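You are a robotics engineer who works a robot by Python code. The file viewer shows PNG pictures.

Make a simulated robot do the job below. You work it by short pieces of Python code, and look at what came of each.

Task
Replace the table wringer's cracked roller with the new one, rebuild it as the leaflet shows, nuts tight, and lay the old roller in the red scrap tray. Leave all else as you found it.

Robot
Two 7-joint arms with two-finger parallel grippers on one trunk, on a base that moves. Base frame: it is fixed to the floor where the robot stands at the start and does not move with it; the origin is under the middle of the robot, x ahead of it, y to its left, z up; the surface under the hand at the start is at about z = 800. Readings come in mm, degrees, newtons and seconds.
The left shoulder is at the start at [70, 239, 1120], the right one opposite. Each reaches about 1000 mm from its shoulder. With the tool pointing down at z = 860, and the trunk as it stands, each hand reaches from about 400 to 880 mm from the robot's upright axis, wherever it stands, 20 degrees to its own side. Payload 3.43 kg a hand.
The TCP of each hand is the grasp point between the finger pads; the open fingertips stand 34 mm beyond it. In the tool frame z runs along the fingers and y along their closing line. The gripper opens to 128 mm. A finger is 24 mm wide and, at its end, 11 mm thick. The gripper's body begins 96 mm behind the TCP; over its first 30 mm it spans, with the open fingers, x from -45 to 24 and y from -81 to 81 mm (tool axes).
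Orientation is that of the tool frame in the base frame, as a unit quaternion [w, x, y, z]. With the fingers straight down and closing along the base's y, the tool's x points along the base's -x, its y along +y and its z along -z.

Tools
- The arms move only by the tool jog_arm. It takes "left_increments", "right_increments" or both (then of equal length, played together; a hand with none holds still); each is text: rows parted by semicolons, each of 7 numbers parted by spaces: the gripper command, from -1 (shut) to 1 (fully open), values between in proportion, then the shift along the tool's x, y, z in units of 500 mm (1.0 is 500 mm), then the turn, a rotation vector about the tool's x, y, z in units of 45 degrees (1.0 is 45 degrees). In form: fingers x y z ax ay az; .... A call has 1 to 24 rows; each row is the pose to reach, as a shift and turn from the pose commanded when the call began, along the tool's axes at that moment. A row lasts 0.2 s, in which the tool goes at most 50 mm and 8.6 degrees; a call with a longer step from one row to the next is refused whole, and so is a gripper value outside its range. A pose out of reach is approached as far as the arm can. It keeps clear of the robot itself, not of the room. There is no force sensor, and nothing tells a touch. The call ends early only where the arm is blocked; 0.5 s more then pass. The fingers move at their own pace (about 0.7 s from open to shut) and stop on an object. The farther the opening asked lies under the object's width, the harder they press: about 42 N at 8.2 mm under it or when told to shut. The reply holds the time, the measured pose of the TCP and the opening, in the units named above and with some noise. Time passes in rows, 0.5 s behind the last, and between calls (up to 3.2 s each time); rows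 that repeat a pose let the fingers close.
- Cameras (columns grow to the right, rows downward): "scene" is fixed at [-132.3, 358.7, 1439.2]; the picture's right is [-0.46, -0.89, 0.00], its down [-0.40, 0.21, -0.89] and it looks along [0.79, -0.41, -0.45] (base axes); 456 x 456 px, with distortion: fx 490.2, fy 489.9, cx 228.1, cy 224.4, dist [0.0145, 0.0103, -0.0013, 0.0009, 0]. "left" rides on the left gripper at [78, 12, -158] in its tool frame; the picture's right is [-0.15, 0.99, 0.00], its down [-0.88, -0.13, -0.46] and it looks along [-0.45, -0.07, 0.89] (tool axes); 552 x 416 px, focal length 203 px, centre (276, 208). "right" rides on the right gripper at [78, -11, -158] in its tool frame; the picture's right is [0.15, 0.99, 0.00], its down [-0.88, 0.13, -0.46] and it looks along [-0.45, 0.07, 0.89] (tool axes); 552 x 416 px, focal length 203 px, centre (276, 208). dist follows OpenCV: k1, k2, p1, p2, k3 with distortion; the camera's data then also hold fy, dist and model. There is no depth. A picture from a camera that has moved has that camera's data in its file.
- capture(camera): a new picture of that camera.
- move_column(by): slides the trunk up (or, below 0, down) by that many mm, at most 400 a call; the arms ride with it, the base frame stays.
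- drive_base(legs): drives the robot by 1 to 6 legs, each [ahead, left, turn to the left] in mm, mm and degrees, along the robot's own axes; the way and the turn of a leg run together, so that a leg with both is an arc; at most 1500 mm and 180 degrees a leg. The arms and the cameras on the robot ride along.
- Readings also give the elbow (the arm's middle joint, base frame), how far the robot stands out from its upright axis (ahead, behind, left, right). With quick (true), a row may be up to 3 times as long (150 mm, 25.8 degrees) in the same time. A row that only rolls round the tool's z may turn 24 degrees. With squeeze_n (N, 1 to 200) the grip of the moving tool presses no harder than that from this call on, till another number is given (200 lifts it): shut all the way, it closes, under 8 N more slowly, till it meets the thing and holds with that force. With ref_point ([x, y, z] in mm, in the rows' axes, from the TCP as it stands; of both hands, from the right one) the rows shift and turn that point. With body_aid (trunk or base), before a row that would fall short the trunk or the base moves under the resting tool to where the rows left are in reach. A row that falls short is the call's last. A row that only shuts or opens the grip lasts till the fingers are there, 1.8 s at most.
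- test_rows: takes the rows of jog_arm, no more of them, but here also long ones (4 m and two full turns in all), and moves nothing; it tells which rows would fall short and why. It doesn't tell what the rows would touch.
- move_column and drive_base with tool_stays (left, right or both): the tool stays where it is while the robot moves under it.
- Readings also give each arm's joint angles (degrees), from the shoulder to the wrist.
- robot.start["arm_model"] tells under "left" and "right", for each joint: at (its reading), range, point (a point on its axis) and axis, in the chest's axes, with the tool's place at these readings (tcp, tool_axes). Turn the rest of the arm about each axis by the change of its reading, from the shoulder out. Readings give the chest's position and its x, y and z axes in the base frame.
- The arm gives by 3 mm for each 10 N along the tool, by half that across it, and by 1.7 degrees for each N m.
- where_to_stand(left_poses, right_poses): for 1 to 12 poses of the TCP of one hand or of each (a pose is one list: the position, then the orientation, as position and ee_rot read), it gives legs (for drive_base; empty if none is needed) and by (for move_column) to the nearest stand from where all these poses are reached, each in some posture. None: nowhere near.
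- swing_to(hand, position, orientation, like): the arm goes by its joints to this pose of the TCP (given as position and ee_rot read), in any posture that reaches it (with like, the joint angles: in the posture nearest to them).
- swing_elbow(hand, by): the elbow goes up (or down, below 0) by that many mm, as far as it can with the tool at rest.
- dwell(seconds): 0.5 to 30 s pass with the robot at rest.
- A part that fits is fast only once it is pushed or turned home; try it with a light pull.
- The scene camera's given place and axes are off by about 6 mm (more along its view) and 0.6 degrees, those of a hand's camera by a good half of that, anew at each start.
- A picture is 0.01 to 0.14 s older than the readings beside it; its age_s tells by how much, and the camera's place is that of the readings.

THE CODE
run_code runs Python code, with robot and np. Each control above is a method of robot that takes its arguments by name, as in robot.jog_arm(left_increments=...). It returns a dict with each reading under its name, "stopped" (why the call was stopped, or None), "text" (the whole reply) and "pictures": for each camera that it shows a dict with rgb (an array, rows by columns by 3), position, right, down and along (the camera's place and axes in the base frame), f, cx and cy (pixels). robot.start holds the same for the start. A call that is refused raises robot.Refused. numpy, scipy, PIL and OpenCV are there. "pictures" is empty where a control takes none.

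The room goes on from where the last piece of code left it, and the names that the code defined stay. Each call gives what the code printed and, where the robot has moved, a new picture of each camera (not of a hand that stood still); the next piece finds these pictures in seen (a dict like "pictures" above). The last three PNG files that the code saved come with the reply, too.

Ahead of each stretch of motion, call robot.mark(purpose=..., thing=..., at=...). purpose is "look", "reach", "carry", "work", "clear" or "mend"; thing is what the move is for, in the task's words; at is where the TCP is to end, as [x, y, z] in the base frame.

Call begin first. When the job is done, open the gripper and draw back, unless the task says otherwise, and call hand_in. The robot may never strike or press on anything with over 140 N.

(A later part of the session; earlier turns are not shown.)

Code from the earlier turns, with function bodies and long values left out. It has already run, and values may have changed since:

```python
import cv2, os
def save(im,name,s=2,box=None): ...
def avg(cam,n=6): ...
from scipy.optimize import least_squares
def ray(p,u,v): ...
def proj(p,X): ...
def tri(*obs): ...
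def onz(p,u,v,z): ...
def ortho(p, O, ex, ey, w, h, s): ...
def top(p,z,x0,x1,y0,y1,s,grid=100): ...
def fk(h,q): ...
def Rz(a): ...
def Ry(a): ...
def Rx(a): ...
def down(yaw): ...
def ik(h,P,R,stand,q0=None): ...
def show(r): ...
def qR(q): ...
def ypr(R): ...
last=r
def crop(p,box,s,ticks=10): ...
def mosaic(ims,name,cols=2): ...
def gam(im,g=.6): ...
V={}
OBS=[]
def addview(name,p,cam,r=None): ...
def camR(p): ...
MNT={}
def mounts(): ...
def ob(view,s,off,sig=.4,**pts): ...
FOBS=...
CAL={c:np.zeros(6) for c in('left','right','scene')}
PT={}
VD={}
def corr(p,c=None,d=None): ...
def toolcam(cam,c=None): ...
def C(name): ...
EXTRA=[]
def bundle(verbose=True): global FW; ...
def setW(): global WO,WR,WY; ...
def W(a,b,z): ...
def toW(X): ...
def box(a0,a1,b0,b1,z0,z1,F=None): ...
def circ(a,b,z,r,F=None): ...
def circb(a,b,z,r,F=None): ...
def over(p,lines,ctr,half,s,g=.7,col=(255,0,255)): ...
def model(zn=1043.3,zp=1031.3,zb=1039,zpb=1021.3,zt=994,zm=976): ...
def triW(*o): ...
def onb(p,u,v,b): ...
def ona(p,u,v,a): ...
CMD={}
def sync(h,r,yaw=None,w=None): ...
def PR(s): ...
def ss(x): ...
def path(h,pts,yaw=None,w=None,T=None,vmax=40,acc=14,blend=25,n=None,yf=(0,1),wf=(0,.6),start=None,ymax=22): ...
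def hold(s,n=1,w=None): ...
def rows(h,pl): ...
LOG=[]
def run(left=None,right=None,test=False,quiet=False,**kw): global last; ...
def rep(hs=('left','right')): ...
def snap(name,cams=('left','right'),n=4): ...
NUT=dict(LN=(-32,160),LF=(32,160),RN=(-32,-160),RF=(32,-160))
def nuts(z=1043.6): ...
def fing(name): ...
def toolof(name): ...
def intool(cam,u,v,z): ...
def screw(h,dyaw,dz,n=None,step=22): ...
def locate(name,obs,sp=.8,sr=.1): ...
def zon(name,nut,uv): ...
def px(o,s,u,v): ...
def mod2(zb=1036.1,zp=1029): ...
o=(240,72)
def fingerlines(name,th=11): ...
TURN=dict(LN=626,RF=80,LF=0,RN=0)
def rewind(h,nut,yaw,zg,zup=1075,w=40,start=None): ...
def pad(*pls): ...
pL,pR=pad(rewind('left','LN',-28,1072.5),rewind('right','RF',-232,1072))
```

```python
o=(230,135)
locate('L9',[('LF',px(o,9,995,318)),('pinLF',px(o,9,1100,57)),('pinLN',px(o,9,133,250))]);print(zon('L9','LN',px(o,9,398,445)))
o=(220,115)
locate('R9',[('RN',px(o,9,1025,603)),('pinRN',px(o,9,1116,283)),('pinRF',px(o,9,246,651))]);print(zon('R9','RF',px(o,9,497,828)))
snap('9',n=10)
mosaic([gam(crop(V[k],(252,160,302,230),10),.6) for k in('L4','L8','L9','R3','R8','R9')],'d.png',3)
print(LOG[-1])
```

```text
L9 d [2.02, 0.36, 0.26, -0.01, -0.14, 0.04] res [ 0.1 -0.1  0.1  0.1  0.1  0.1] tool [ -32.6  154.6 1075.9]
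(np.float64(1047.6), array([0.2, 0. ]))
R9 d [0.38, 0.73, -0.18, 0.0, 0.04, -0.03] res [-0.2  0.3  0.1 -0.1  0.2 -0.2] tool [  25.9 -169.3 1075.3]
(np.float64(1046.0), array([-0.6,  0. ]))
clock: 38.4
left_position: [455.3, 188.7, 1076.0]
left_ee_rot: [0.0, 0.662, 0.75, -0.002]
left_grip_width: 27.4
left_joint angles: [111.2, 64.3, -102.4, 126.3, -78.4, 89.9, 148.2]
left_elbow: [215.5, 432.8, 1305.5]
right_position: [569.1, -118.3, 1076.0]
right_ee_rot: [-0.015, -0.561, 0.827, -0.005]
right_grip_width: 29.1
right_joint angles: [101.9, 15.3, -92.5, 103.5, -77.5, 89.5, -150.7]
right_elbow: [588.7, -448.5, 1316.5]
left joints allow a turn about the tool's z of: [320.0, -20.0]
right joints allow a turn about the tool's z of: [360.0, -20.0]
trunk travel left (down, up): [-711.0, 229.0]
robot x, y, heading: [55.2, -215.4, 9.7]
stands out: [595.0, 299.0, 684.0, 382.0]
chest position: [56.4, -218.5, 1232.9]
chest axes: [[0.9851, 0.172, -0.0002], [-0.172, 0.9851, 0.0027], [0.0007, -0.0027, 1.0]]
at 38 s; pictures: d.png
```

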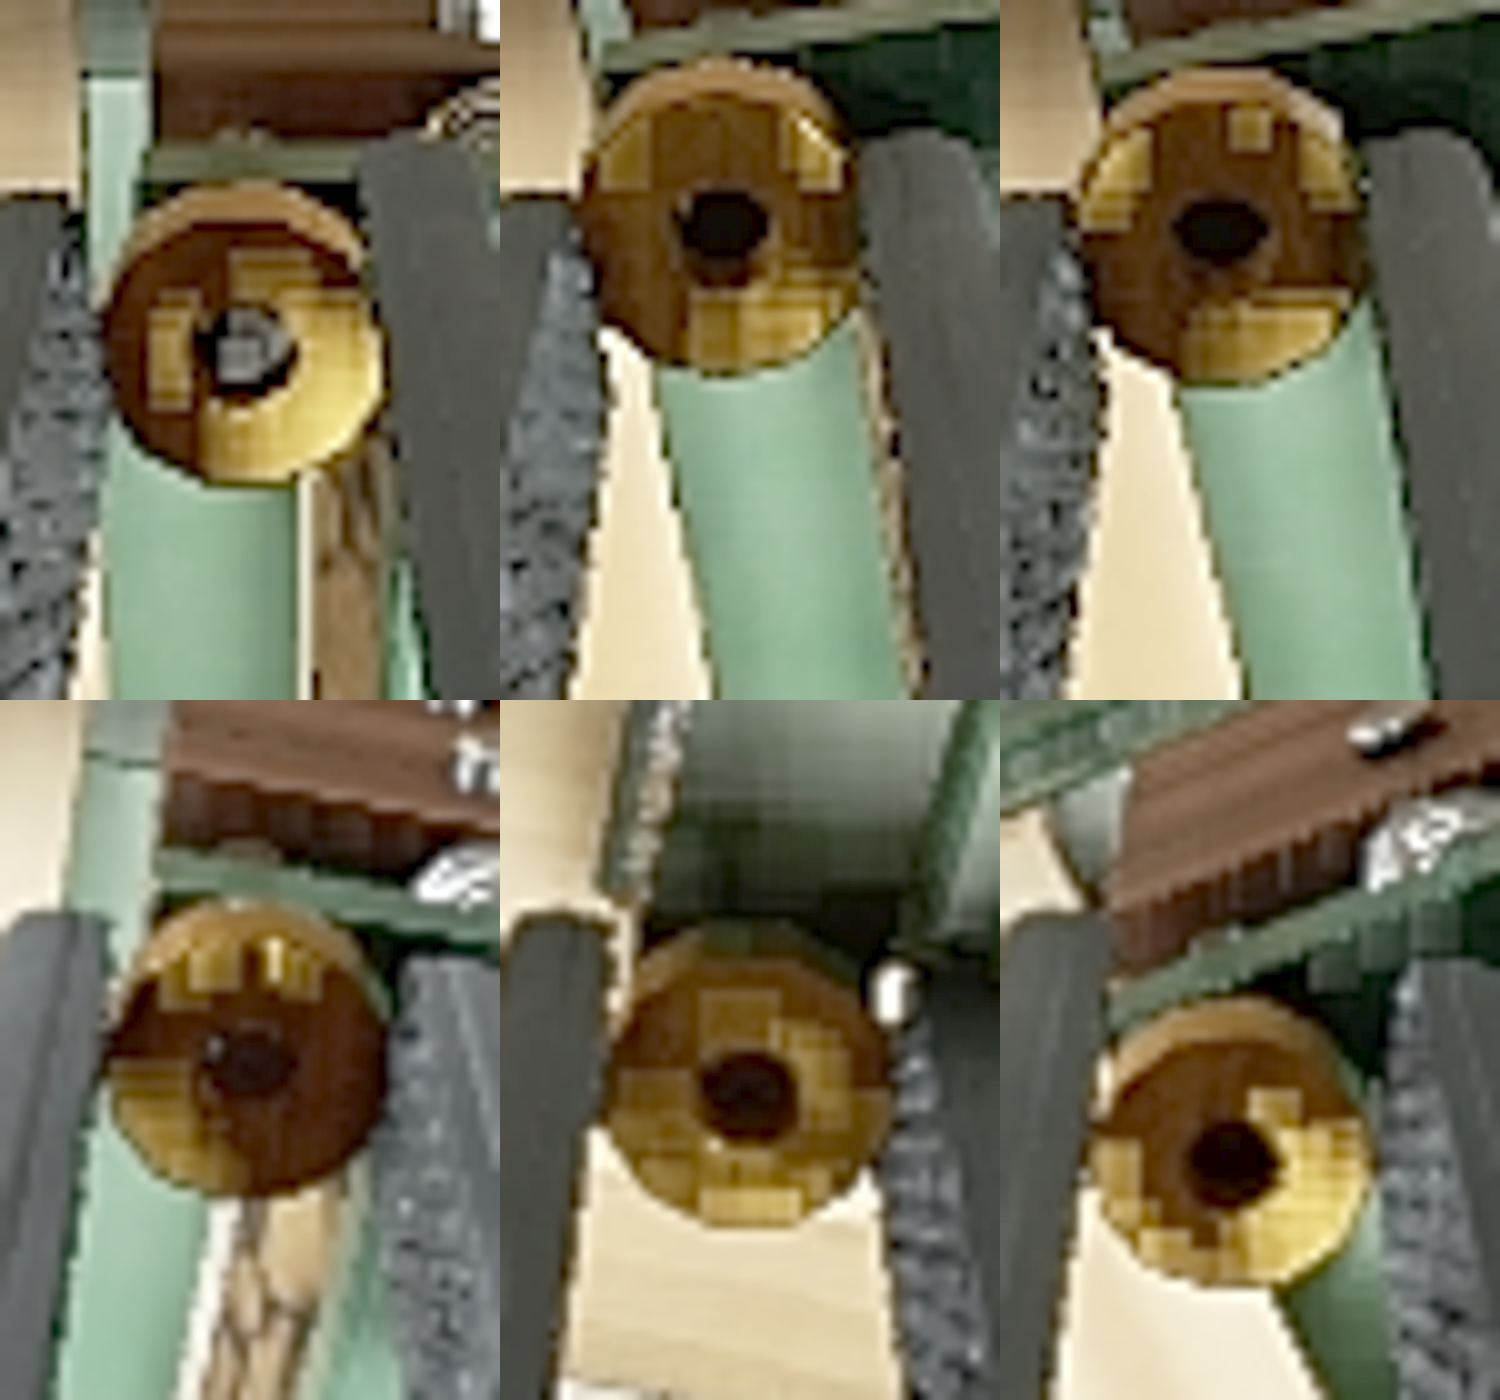

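```python
def fbox(p,R,w,th=11):
    L=[]
    for s in(-1,1): L+=box(-12,12,s*w/2,s*(w/2+th),14,34,F=lambda x,y,z:p+R@[x,y,z])
    return L
ims=[]
for sv,n in(('S','R0'),('S','L0'),('S1','R1')):
    p,R=toolof(n)
    for s in(-1,1):
        if n=='L0' and s==1: continue
        ims.append(over(C(sv),fbox(p,R,128),p+R@[0,s*68,24],18,12,.6))
mosaic(ims,'d.png',3)
```

```text
box (322, 170, 358, 206) s 12
box (259, 184, 295, 220) s 12
box (70, 183, 106, 219) s 12
box (351, 97, 387, 133) s 12
box (303, 109, 339, 145) s 12
at 38 s; pictures: d.png
```

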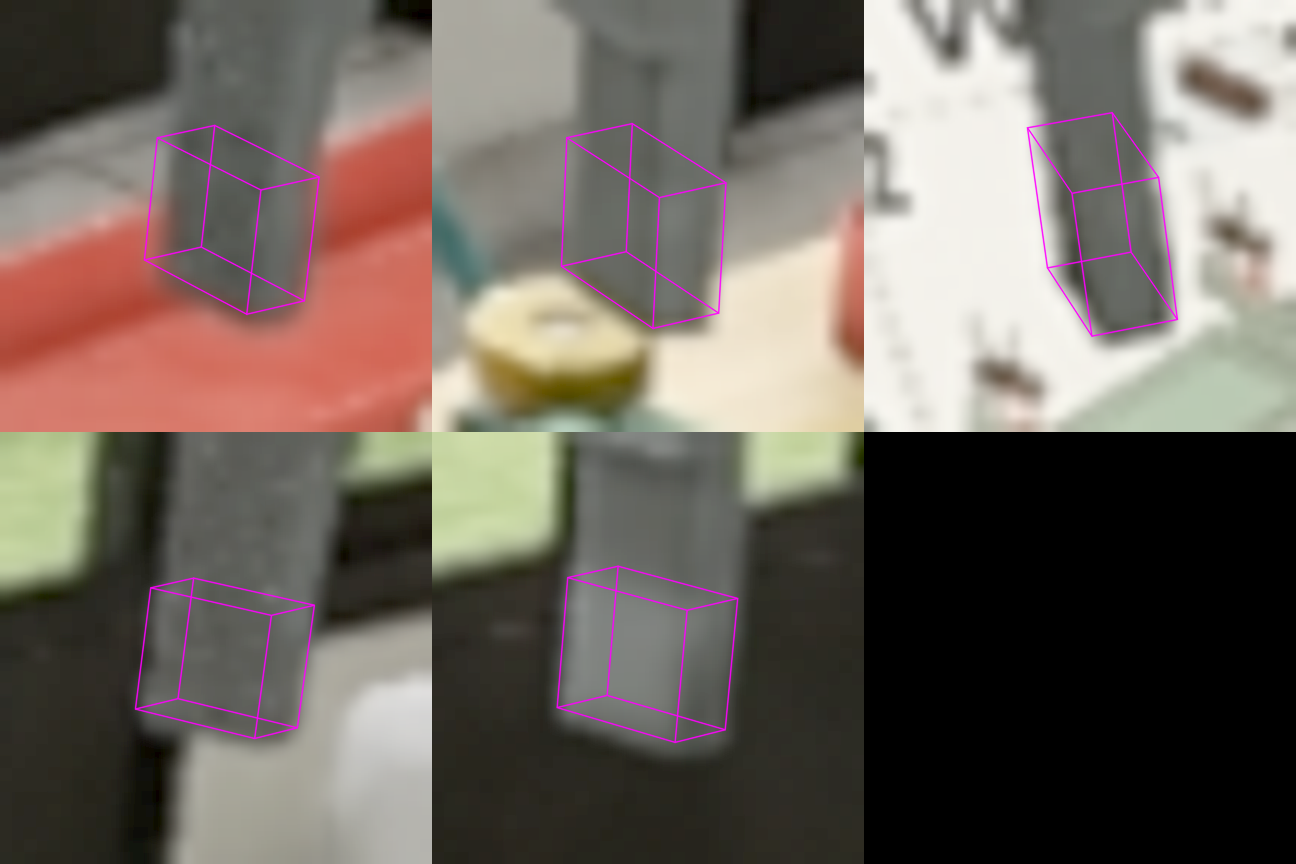

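```python
s=CMD['right']
p0=[dict(s,p=W(27,-167,1076),w=30),dict(s,p=W(28,-166,1081),w=33),dict(s,p=W(32,-160,1082),w=38)]
pR=p0+rewind('right','RF',-232,1078,zup=1080,start=p0[-1])[1:]
s=CMD['left'];p0=[dict(s,w=36),dict(s,p=W(-32,160,1079),w=40)]
pL=p0+rewind('left','LN',-28,1078.5,zup=1080,start=p0[-1])
pL,pR=pad(pL,pR)
run(pL+hold(pL[-1],1,w=24),pR+hold(pR[-1],1,w=24))
run(screw('left',305,1.7,step=22),screw('right',300,1.7,step=22));snap('10');print(last['chest axes'])
TURN['LN']+=305;TURN['RF']+=300
mosaic([gam(crop(V['L10'],(230,135,370,215),9),.7),gam(crop(V['R10'],(220,115,360,215),9),.7)],'d.png',1)
```

```text
left t 42.9 W [ -32.5  159.8 1079.6] err [-0.5 -0.2  1.1] yaw -28.0 rerr [-0.21, 0.09, -0.02] w 28.5 q [100, 65, -88, 126, -79, 97, -156]
right t 42.9 W [  31.8 -159.8 1078.2] err [-0.2  0.2  0.2] yaw -232.0 rerr [-0.05, 0.32, -0.1] w 27.2 q [130, 5, -129, 104, -50, 55, 133]
left t 46.8 W [ -34.   160.  1080.5] err [-2.  -0.   0.3] yaw 277.0 rerr [0.02, 0.16, -0.03] w 28.4 q [112, 64, -101, 126, -78, 91, 148]
right t 46.8 W [  30.8 -159.9 1079.1] err [-1.2  0.1 -0.6] yaw 68.0 rerr [-0.51, 0.02, -0.17] w 27.2 q [102, 15, -92, 104, -78, 89, -150]
[[0.985, 0.1725, -0.0034], [-0.1725, 0.985, -0.0012], [0.0031, 0.0018, 1.0]]
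at 47 s; pictures: scene, right, left, d.png
```

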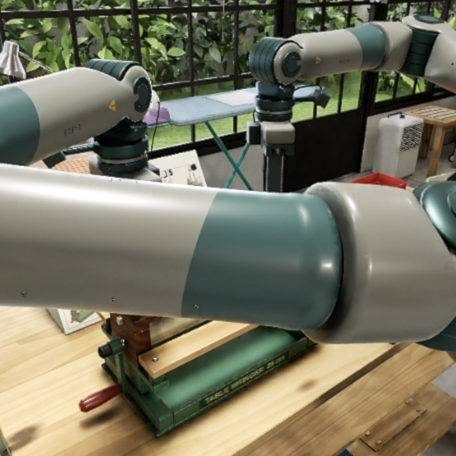

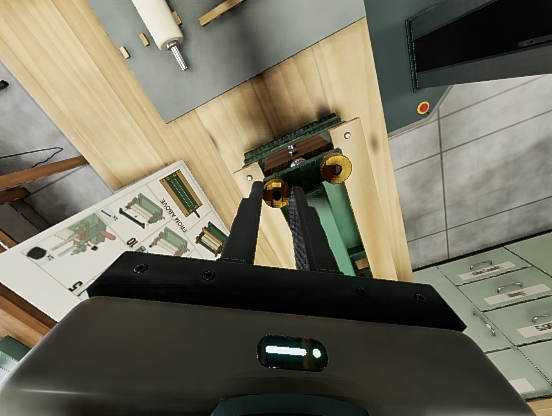

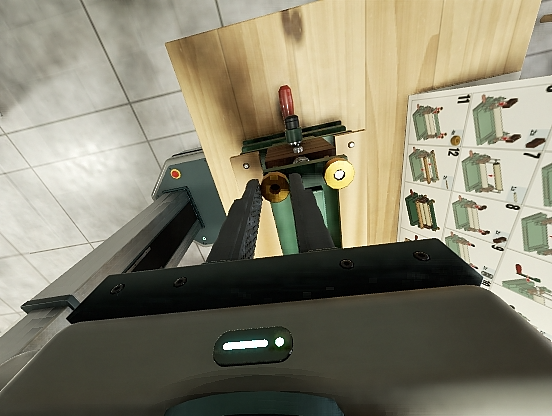

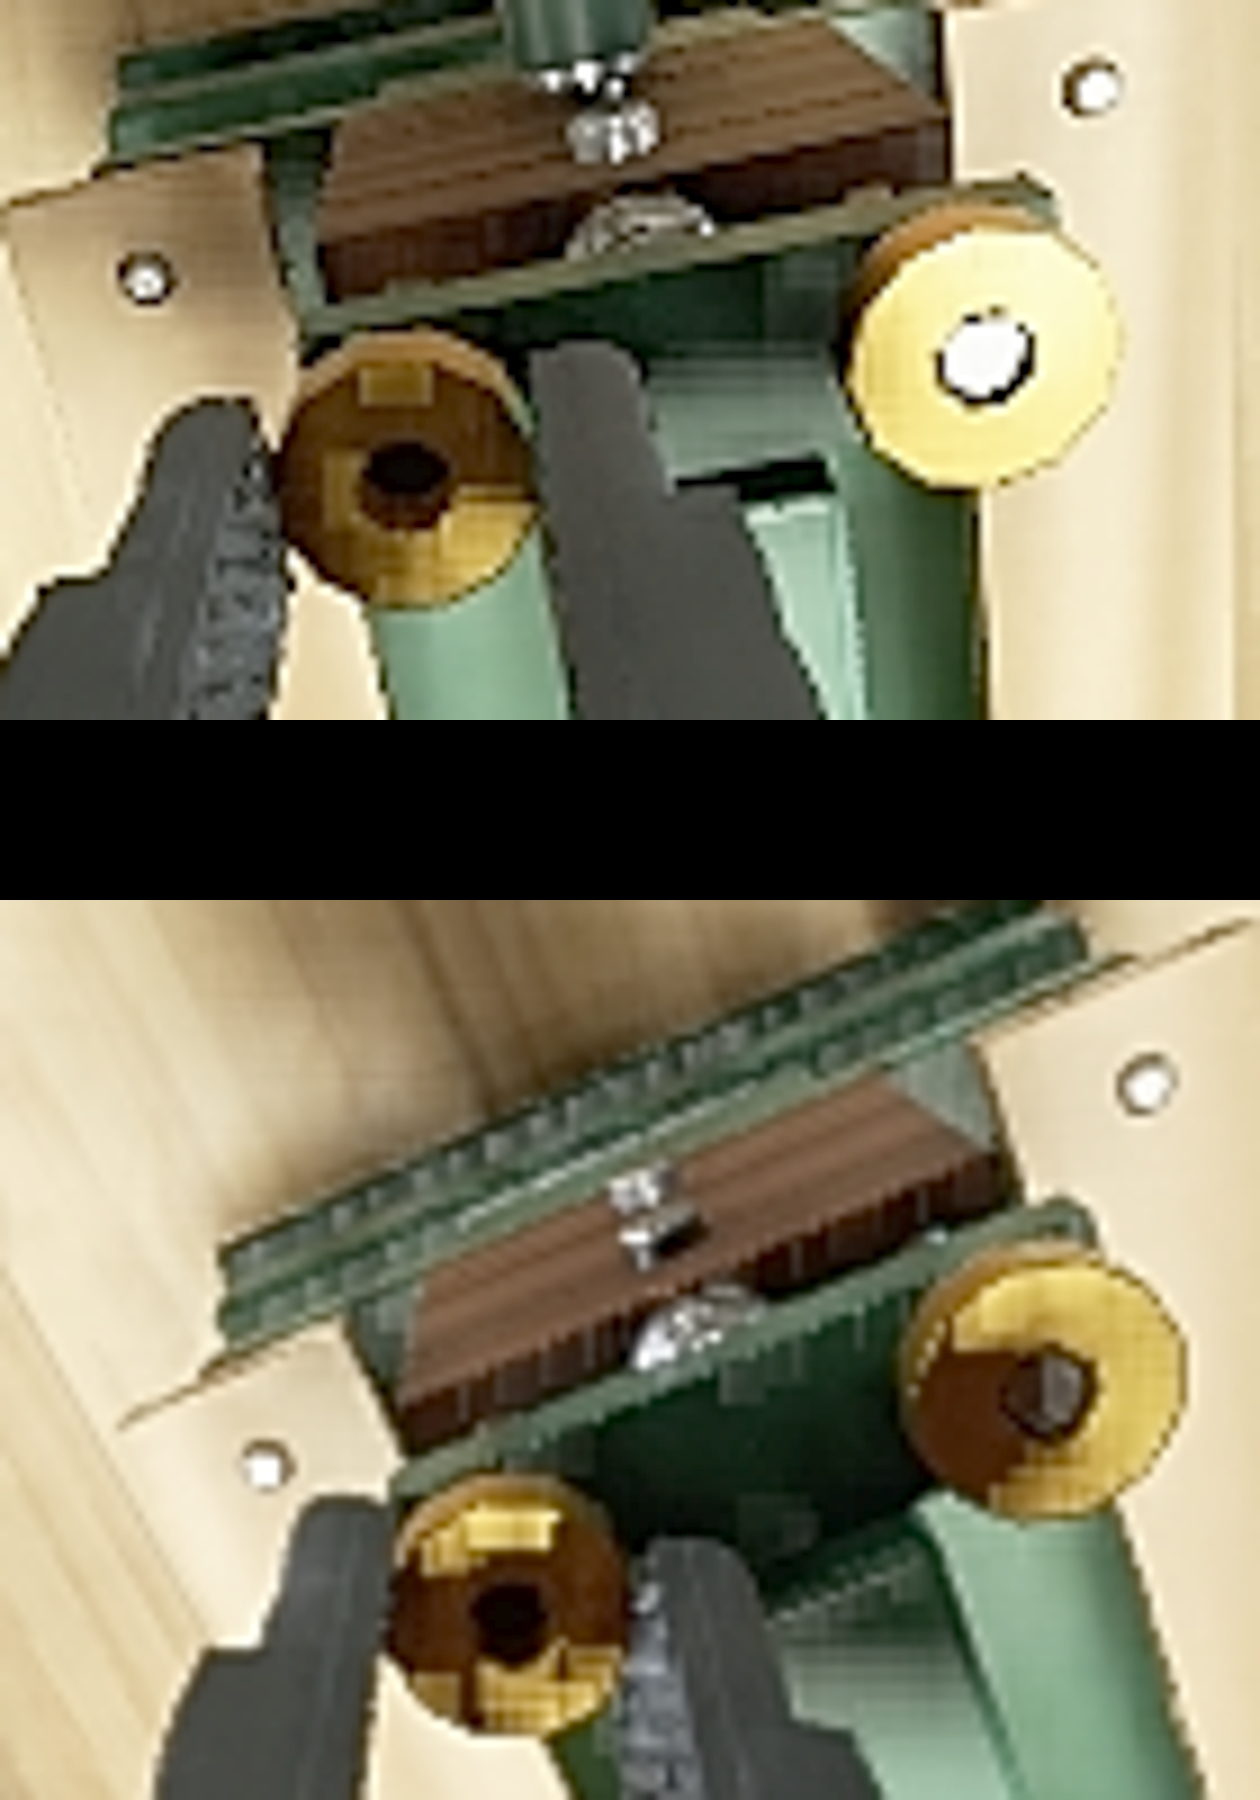

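```python
o=(230,135)
locate('L10',[('LF',px(o,9,985,358)),('pinLF',px(o,9,1092,88)),('pinLN',px(o,9,146,280))]);print(zon('L10','LN',px(o,9,408,481)))
o=(220,115)
locate('R10',[('RN',px(o,9,1050,494)),('pinRN',px(o,9,1146,183)),('pinRF',px(o,9,267,567))]);print(zon('R10','RF',px(o,9,509,718)))
print(TURN)
```

```text
L10 d [1.85, 0.05, -0.08, -0.04, -0.15, 0.01] res [ 0.1 -0.2  0.1  0.4  0.2 -0. ] tool [ -32.4  160.4 1080.5]
(np.float64(1047.8), array([0.2, 0. ]))
R10 d [1.22, 0.47, 0.25, 0.02, -0.04, -0.07] res [-0.2  0.1  0.3  0.1 -0.2 -0.2] tool [  31.4 -160.  1078. ]
(np.float64(1043.8), array([-0.3, -0. ]))
{'LN': 1236, 'RF': 680, 'LF': 0, 'RN': 0}
at 47 s; pictures: none, as the robot has not moved
```

```python
def nutm(n,z): 
    a,b=NUT[n];return circ(a,b,z,14.8)+circ(a,b,z,5)+circ(a,b,z-10,14.8)
ims=[]
for v,n in(('R3','RF'),('R9','RF'),('R10','RF'),('R10','RN'),('L9','LN'),('L10','LN')):
    ims.append(over(C(v),nutm(n,1043.1),W(*NUT[n],1042),22,12,.5))
mosaic(ims,'d.png',3)
```

```text
box (254, 174, 298, 218) s 12
box (252, 183, 296, 227) s 12
box (254, 172, 298, 216) s 12
box (314, 147, 358, 191) s 12
box (252, 160, 296, 204) s 12
box (253, 164, 297, 208) s 12
at 47 s; pictures: d.png
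```

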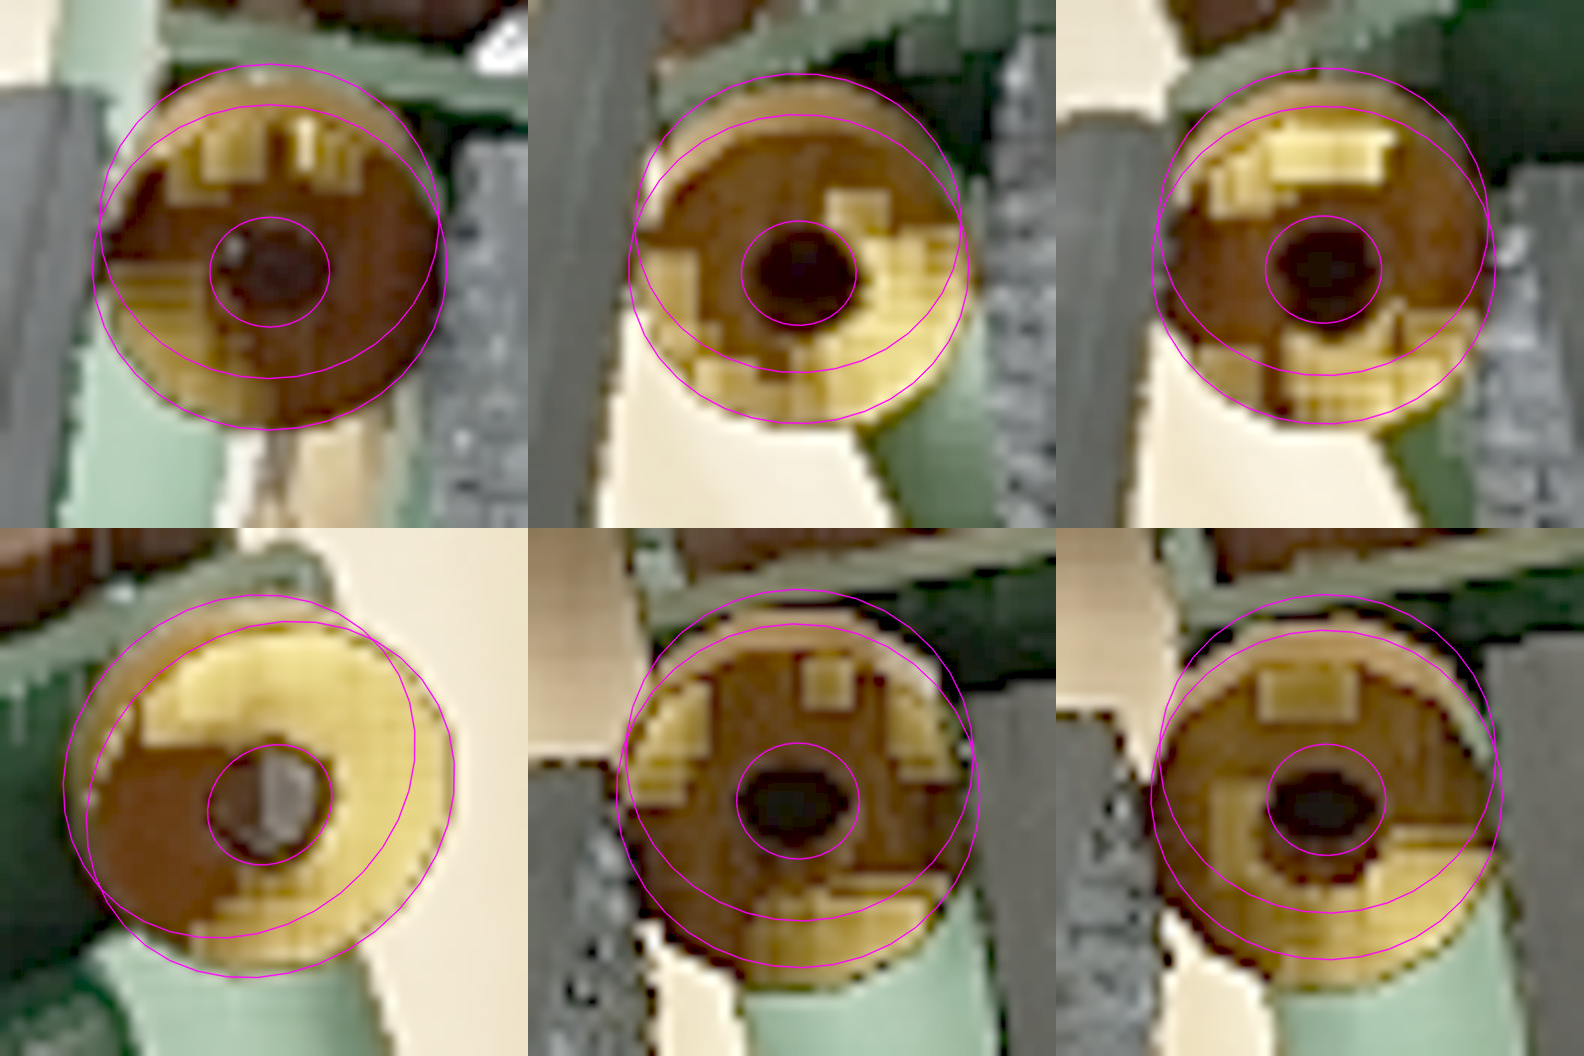

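```python
def zerr(h):
    p=robot.capture(camera=h)['pictures'][h];t,R=MNT[h];Rt=camR(p)@R.T;pp=p['position']-Rt@t
    return (pp[2]+last[h+'_position'][2])/2-CMD[h]['p'][2]
YR=dict(left=(-33,287),right=(-240,78))
def stroke(job,pull=4):
    # job: hand -> (nut, zgrip)
    pl={h:rewind(h,n,YR[h][0],z,zup=z,w=38) for h,(n,z) in job.items()}
    pl=dict(zip(pl,pad(*pl.values())))
    run(**{h:p+hold(p[-1],1,w=22) for h,p in pl.items()},quiet=True)
    run(**{h:screw(h,YR[h][1]-YR[h][0],1.3+pull,step=23.5) for h in job})
    e={}
    for h,(n,z) in job.items(): TURN[n]+=YR[h][1]-YR[h][0];e[h]=round(zerr(h),1)
    print(TURN,e);return e
e=stroke(dict(left=('LN',1079),right=('RF',1078)))
snap('11')
def look2(vl,nl,vr,nr,s=10):
    mosaic([over(C(vl),nutm(nl,1043.1)+nutm('LF' if nl=='LN' else 'LN',1043.1),W(0,160,1042),(58,32),s,.5),over(C(vr),nutm(nr,1043.1)+nutm('RF' if nr=='RN' else 'RN',1043.1),W(0,-160,1042),(58,32),s,.5)],'d.png',1)
look2('L11','LN','R11','RF',8)
```

```text
left t 55.2 W [ -32.1  158.6 1084.2] err [-0.1 -1.4 -0.1] yaw 287.0 rerr [0.0, 0.16, -0.01] w 28.9 q [112, 64, -102, 126, -77, 91, 158]
right t 55.2 W [  30.5 -160.3 1079.3] err [-1.5 -0.3 -4. ] yaw 78.0 rerr [-0.42, 0.29, 0.07] w 27.2 q [101, 15, -91, 104, -79, 90, -160]
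{'LN': 1556, 'RF': 998, 'LF': 0, 'RN': 0} {'left': np.float64(0.4), 'right': np.float64(-4.1)}
box (248, 150, 364, 214) s 8
box (247, 155, 363, 219) s 8
at 55 s; pictures: scene, right, left, d.png
```

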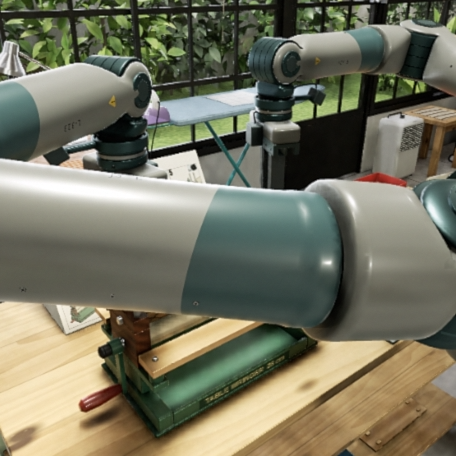

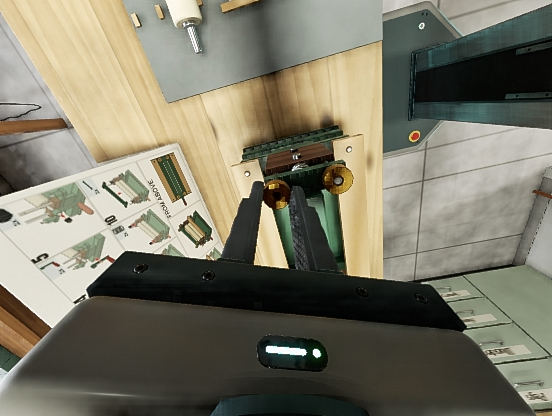

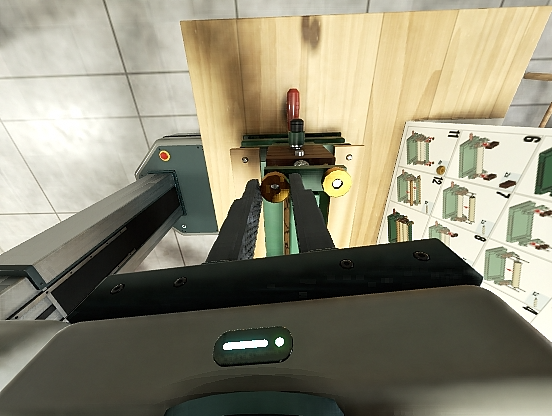

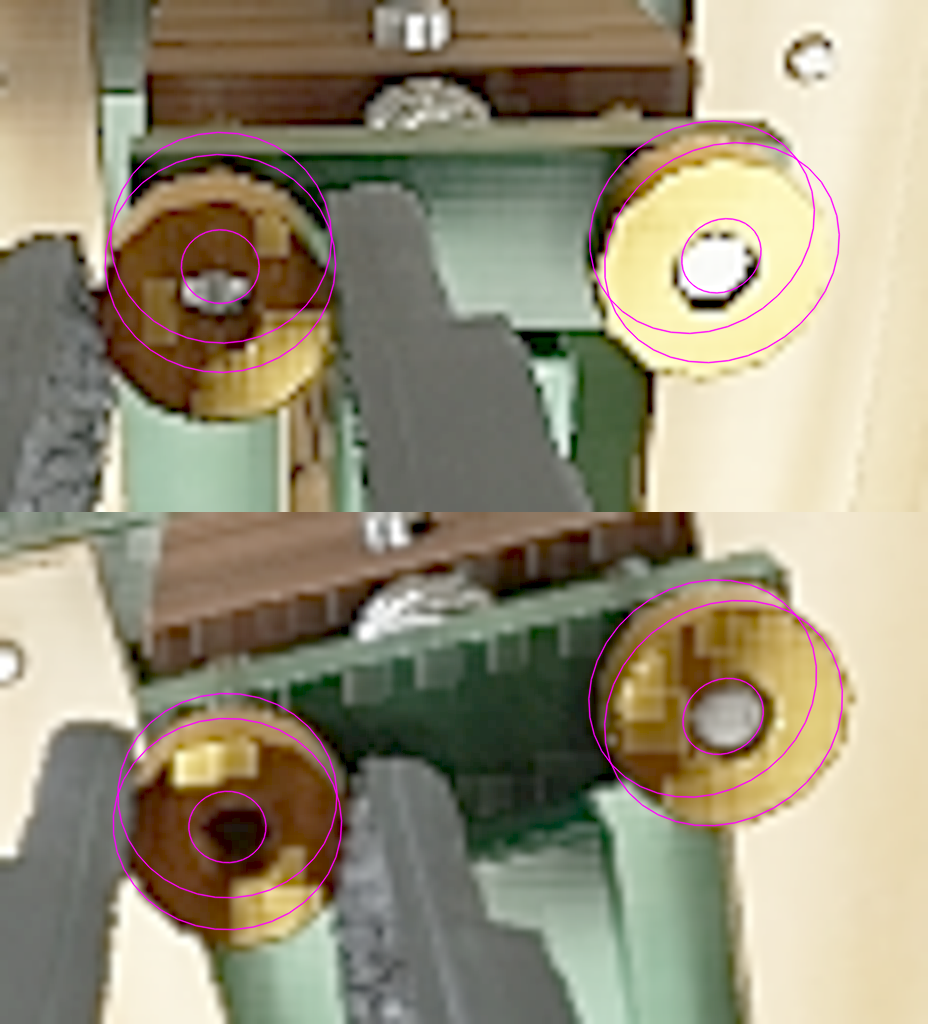

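```python
ob('R4',8,(215,100),RN=(815,490),pinRF=(125,560),pinRN=(925,212))
ob('L6',10,(185,145),LF=(254,383),pinLF=(156,93),pinLN=(1217,211))
ob('R6',10,(185,145),RN=(284,467),pinRN=(173,150),pinRF=(1204,303))
ob('L4',10,(235,155),LF=(1052,392),pinLF=(1152,108),pinLN=(100,110))
ob('R3',10,(235,150),RN=(1030,572),pinRN=(1120,297),pinRF=(102,117),RF=(418,462))
ob('R8',6,(240,72),RN=(319,359),pinRN=(337,62));ob('R8',9,(440,120),sig=.6,pinLN=(728,185),pinLF=(115,1020))
ob('L10',9,(230,135),LF=(985,358),pinLF=(1092,88),pinLN=(146,280))
ob('R10',9,(220,115),RN=(1050,494),pinRN=(1146,183),pinRF=(267,567))
FOBS+=[('left',1,-1,21.9,240+85/8,125+443/8)]
import inspect
mounts();print(MNT['left'][0],MNT['right'][0])
def bundle(verbose=True,fz=32.):
    global FW
    names=sorted({o[1] for o in OBS if sum(1 for k in OBS if k[1]==o[1])>1});vs=sorted({o[0] for o in OBS if o[0]!='S'})
    for n in names:
        if n not in PT: PT[n]=tri(*[(C(o[0]),o[2],o[3]) for o in OBS if o[1]==n])[0]
    x0=np.concatenate([CAL['left'],CAL['right'],CAL['scene'],[11,fz]]+[PT[n] for n in names]+[VD.get(v,np.zeros(6)) for v in vs])
    byv={v:[o for o in OBS if o[0]==v and o[1] in names] for v in vs+['S']}
    def un(x):
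        cal=dict(left=x[:6],right=x[6:12],scene=x[12:18]);k=20+3*len(names)
        return cal,x[18:20],dict(zip(names,x[20:k].reshape(-1,3))),dict(zip(vs,x[k:].reshape(-1,6)))
    def f(x,det=False):
        cal,fw,pt,vd=un(x);res=[];D=[];tc={c:toolcam(c,cal[c]) for c in('left','right')}
        for v,os_ in byv.items():
            if not os_: continue
            p=corr(V[v],cal[V[v]['cam']],vd.get(v))
            e=np.atleast_2d(proj(p,[pt[o[1]] for o in os_]))-np.array([[o[2],o[3]] for o in os_])
            res.append((e/np.array([o[4] for o in os_])[:,None]).ravel());D+=[(v,o[1],ee) for o,ee in zip(os_,e)]
            if v!='S':
                t=tc[p['cam']];R=camR(p)@camR(t).T;res.append((p['position']-R@t['position']-V[v]['tp'])/.7);res.append(vd[v]/[.9,.9,.9,.09,.09,.09])
        for cam,sx,sy,ho,u,v in FOBS:
            e=proj(tc[cam],[sx*fw[0],sy*ho,fw[1]])-[u,v];res.append(e/.5);D.append((cam,'f',e))
        for c in('left','right'): res.append(cal[c]/[3,3,4,.35,.35,.35])
        res.append(cal['scene']/[6,6,9,.6,.6,.6]);res.append([(fw[1]-fz)/.2])
        for g in EXTRA: res.append(np.atleast_1d(g(pt)))
        return D if det else np.concatenate(res)
    s=least_squares(f,x0,loss='soft_l1',f_scale=2,x_scale='jac',max_nfev=15)
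    cal,FW,pt,vd=un(s.x);CAL.update(cal);PT.update(pt);VD.update(vd)
    print('cost',s.cost,len(s.fun),'FW',FW,{c:np.round(CAL[c],2).tolist() for c in CAL})
    print([(a,b,e.round(1).tolist()) for a,b,e in f(s.x,True) if np.abs(e).max()>.9])
oldW=WO.copy();bundle();setW();print(WO,WY,oldW)
for n in PT: print(n,toW(PT[n]),end='; ')
def topW(p,z,a0,a1,b0,b1,s,grid=50):
    im=ortho(p,W(a1,b1,z),WR@[0,-1,0],WR@[-1,0,0],b1-b0,a1-a0,s).copy()
    for x in np.arange(np.ceil(a0/grid)*grid,a1,grid):
        r=int((a1-x)*s); cv2.line(im,(0,r),(im.shape[1],r),(0,0,255),1); cv2.putText(im,str(int(x)),(2,r-2),0,.4,(0,0,255),1)
    for y in np.arange(np.ceil(b0/grid)*grid,b1,grid):
        c=int((b1-y)*s); cv2.line(im,(c,0),(c,im.shape[0]),(0,0,255),1); cv2.putText(im,str(int(y)),(c+2,12),0,.4,(0,0,255),1)
    return im
mosaic([topW(C('L11'),801,-230,330,130,400,1.4),topW(C('S1'),801,-230,330,130,400,1.4)],'d.png',2)
print(ona(C('S1'),70+55/5,240+828/5,0))
```

```text
[  78.1   12.2 -159.7] [  77.3  -12.1 -158.6]
cost 43.11450808911391 389 FW [11.4 32. ] {'left': [1.69, 2.94, 4.56, -0.04, -0.41, -0.03], 'right': [-0.21, -3.22, -2.86, 0.06, 0.02, 0.0], 'scene': [6.72, 2.66, 2.09, 0.4, 0.21, 0.04]}
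[]
[514.  43.   0.] 9.965061515927438 [514.7  42.8   0. ]
LF [  32.   160.2 1044.9]; LN [ -32.   160.2 1045. ]; RF [  32.  -160.2 1045. ]; RN [ -32.  -160.2 1045.1]; ch1a [  94.2 -414.8  812.3]; ch1c [ 161.2 -414.2  812.5]; ch1d [ 202.8 -413.7  813. ]; ch2a [  95.6 -633.5  812.5]; ch2c [ 162.6 -633.6  812.6]; ch2d [ 204.1 -633.8  811.6]; matFL [ 211.4 -294.3  806. ]; matFR [ 215.7 -855.7  803.2]; matNL [-186.2 -296.9  804.3]; pinLF [ 78.  160.1 935.7]; pinLN [-78.3 160.1 935.5]; pinRF [  77.7 -159.9  936. ]; pinRN [ -77.8 -160.2  936.5]; r1f [  63.2 -393.3  817.7]; r1n [-150.4 -394.7  816.1]; r2f [  65.4 -592.5  816.7]; r2n [-148.8 -595.6  813.9]; [  0.  255.1 837.3]
at 55 s; pictures: d.png
```

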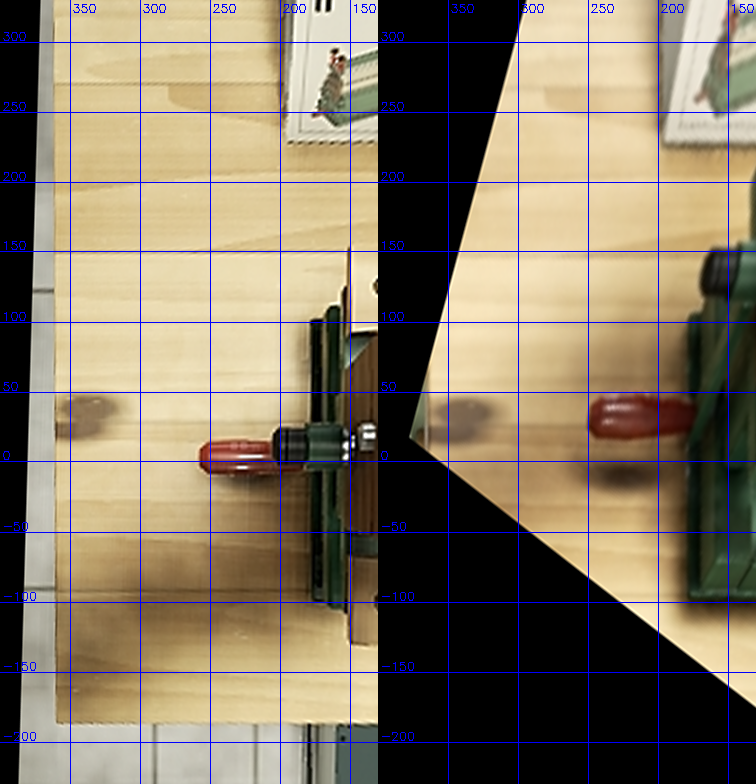

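```python
CMD['left']['p']=CMD['left']['p']+WR@[-.6,-.35,0];CMD['right']['p']=CMD['right']['p']+WR@[-1.05,.3,0]
SPOT=dict(LN=(-135,295),LF=(-75,300),RF=(-140,-335),RN=(-80,-335))
robot.mark(purpose='carry',thing='nut (left near) to the table',at=W(*SPOT['LN'],842).tolist())
pL=path('left',[W(-32,160,1108),W(-125,290,1090),W(*SPOT['LN'],842)],yaw=280,blend=[12,70],vmax=40,acc=10)
pR=rewind('right','RF',-240,1078,zup=1078,w=38);pR+=hold(pR[-1],1,w=22)
print(len(pL),len(pR));run(pL,pR,test=True)
run(pL,pR);print(zerr('left'));snap('12',['left'])
mosaic([gam(crop(V['L12'],(235,150,320,220),8),.7)],'d.png',1)
```

```text
15 18
18 every row is in reach
left t 59.3 W [-133.8  294.3  843.4] err [ 1.2 -0.7  1.4] yaw 280.0 rerr [0.03, 0.32, -0.18] w 28.9 q [89, 87, -118, 129, -109, 68, 135]
right t 59.3 W [  32.  -159.4 1077.5] err [ 0.   0.6 -0.5] yaw -240.0 rerr [-0.12, 0.4, -0.41] w 27.2 q [129, 6, -128, 104, -52, 56, 142]
0.8438730904065324
at 59 s; pictures: scene, right, left, d.png
```

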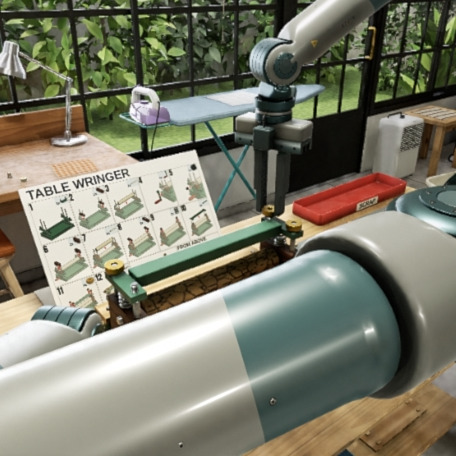

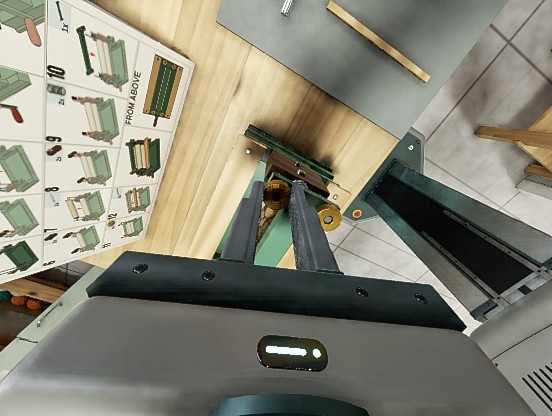

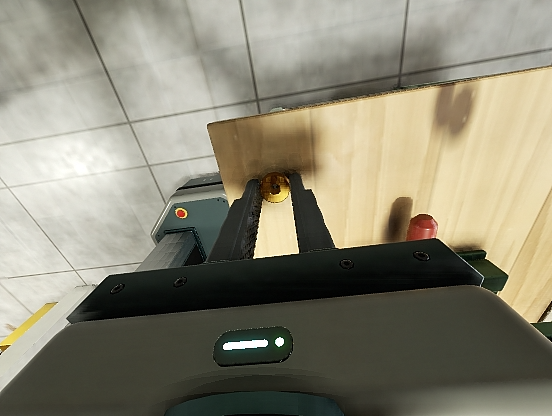

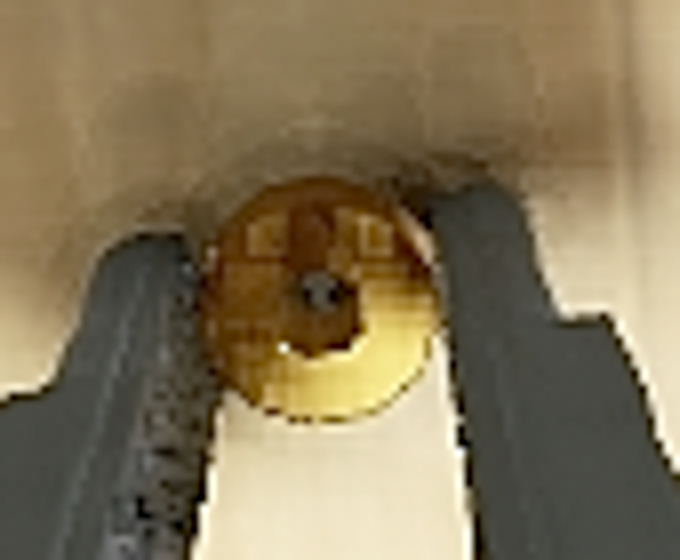

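```python
addview('S12',avg('scene',8),'scene')
p,R=CMD['right']['p'],PR(CMD['right'])
mosaic([over(C('S12'),fbox(p,R,27.2)+nutm('RN',1045),W(15,-160,1045),(28,22),14,.7),over(C('S12'),circ(-32,160,1044,4.5)+circ(-32,160,1031,4.5)+nutm('LF',1045),W(0,160,1035),(28,22),14,.7)],'d.png',2)
```

```text
box (247, 191, 303, 235) s 14
box (96, 256, 152, 300) s 14
at 59 s; pictures: d.png
```

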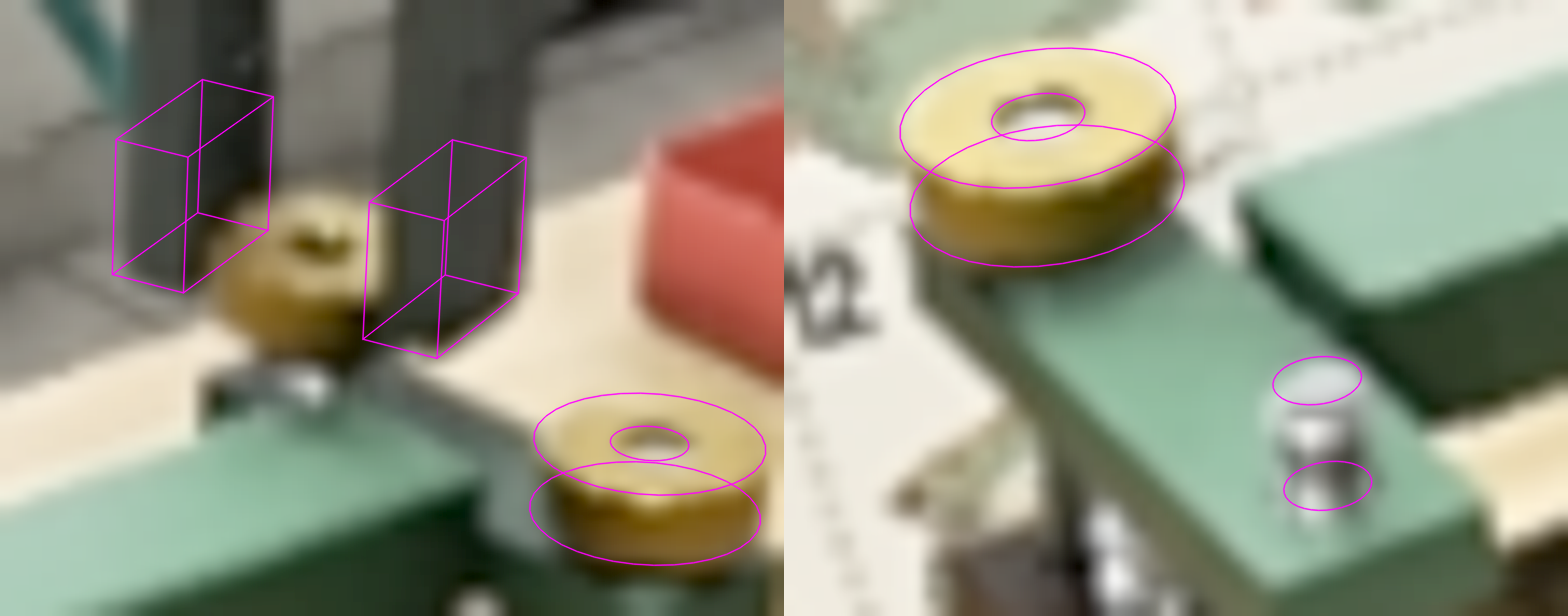

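```python
PLACED={'LN':(CMD['left']['p'].copy(),280)}
robot.mark(purpose='work',thing='nuts (unscrew right far; left hand to left far)',at=W(32,-160,1083).tolist())
pL=hold(CMD['left'],2,w=40)
pL+=path('left',[W(-130,290,1110),W(32,160,1115),W(32,160,1086)],yaw=6,blend=[80,20],start=pL[-1],n=18,yf=(.1,.95))
pR=screw('right',318,5.3,n=len(pL))
run(pL,pR);TURN['RF']+=318;print(TURN,zerr('right'))
snap('13');look2('L13','LF','R13','RF',7)
```

```text
left t 63.9 W [  33.   160.4 1085.2] err [ 1.   0.4 -0.8] yaw 6.0 rerr [-0.07, 0.35, 0.19] w 39.7 q [107, 59, -97, 115, -79, 93, -129]
right t 63.9 W [  31.3 -160.2 1078.6] err [-0.7 -0.2 -4.7] yaw 78.0 rerr [-0.31, 0.09, 0.23] w 27.2 q [101, 15, -90, 104, -79, 90, -159]
{'LN': 1556, 'RF': 1316, 'LF': 0, 'RN': 0} -4.4321491965206405
box (209, 119, 325, 183) s 7
box (248, 155, 364, 219) s 7
at 64 s; pictures: scene, right, left, d.png
```

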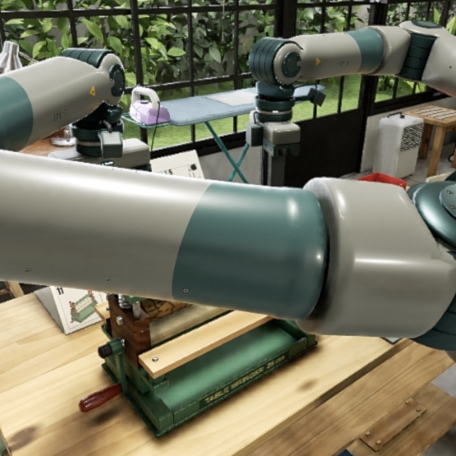

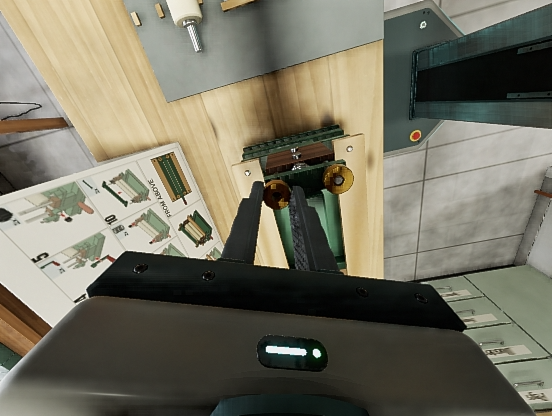

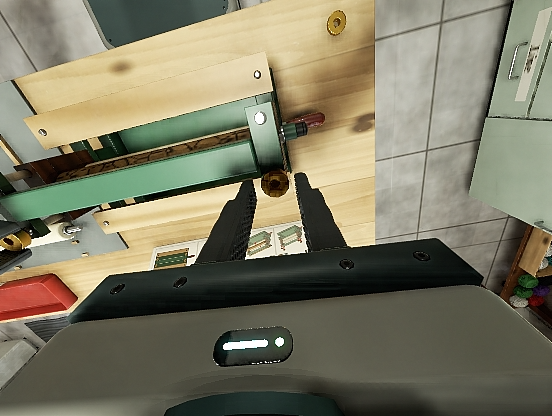

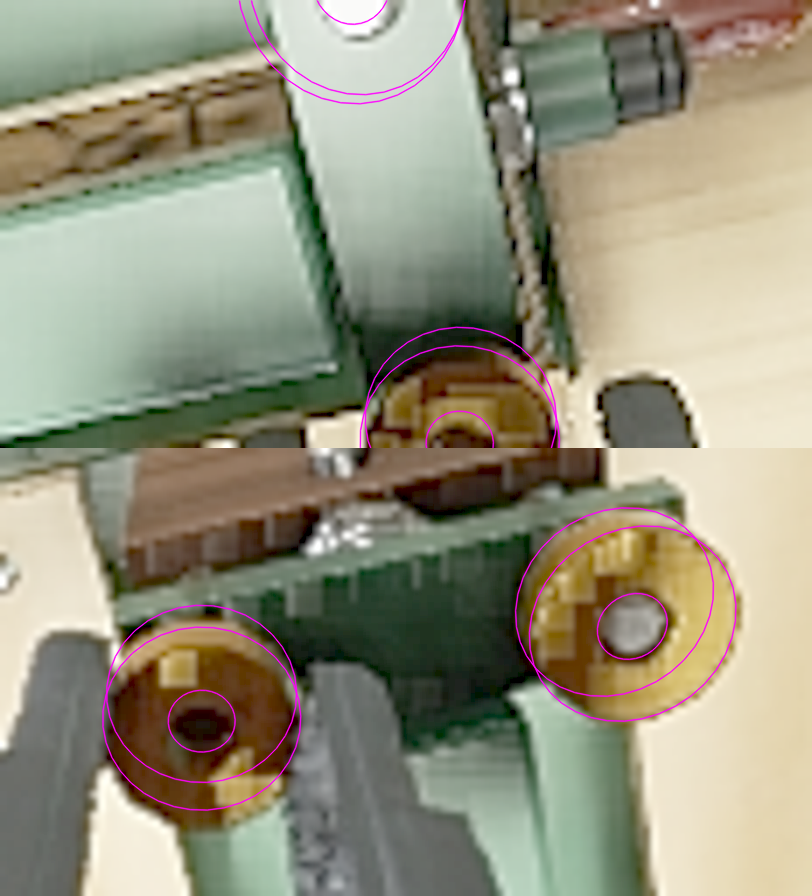

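```python
def breakaway(h,nut,y0,y1,start=None):
    a,b=NUT[nut];s=start or CMD[h]
    pl=path(h,[W(a,b,1069.5)],yaw=y0,w=38,start=s,n=4,yf=(0,.5))
    pl+=hold(pl[-1],2,w=0);pl+=screw(pl[-1],y1-y0,0,n=6);pl+=hold(pl[-1],2,w=38)
    pl+=path(h,[W(a,b,1077.3)],start=pl[-1],n=2)
    return pl
CMD['left']['p']=CMD['left']['p']+WR@[.6,.1,0]
robot.mark(purpose='work',thing='nuts (unscrew left far, right far)',at=W(32,160,1077).tolist())
pL,pR=pad(breakaway('left','LF',11,88),rewind('right','RF',-240,1078.5,zup=1078.5,w=38))
run(pL+hold(pL[-1],1,w=22),pR+hold(pR[-1],1,w=22));TURN['LF']+=77
pR=screw('right',318,5.3,step=23.5);pL=screw('left',199,.8,n=len(pR))
run(pL,pR);TURN['RF']+=318;TURN['LF']+=199;print(TURN,zerr('right'),zerr('left'))
snap('14');look2('L14','LF','R14','RF',7)
```

```text
left t 68.0 W [  32.2  160.2 1076.9] err [ 0.2  0.2 -0.4] yaw 88.0 rerr [-0.22, 0.13, 0.06] w 28.8 q [109, 59, -102, 115, -79, 90, -47]
right t 68.0 W [  31.1 -160.1 1078.4] err [-0.9 -0.1 -0.1] yaw -240.0 rerr [-0.1, 0.24, -0.67] w 27.2 q [129, 6, -126, 104, -53, 57, 144]
left t 71.9 W [  30.4  158.5 1078.5] err [-1.6 -1.5  0.4] yaw 287.0 rerr [-0.25, -0.07, 0.09] w 28.8 q [118, 58, -113, 115, -77, 85, 151]
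right t 71.9 W [  32.1 -159.6 1083.6] err [ 0.1  0.4 -0.2] yaw 78.0 rerr [-0.06, 0.1, 0.14] w 27.2 q [101, 15, -90, 104, -79, 91, -160]
{'LN': 1556, 'RF': 1634, 'LF': 276, 'RN': 0} -0.5844537429079537 0.5863272422179762
box (186, 154, 302, 218) s 7
box (249, 153, 365, 217) s 7
at 72 s; pictures: scene, right, left, d.png
```

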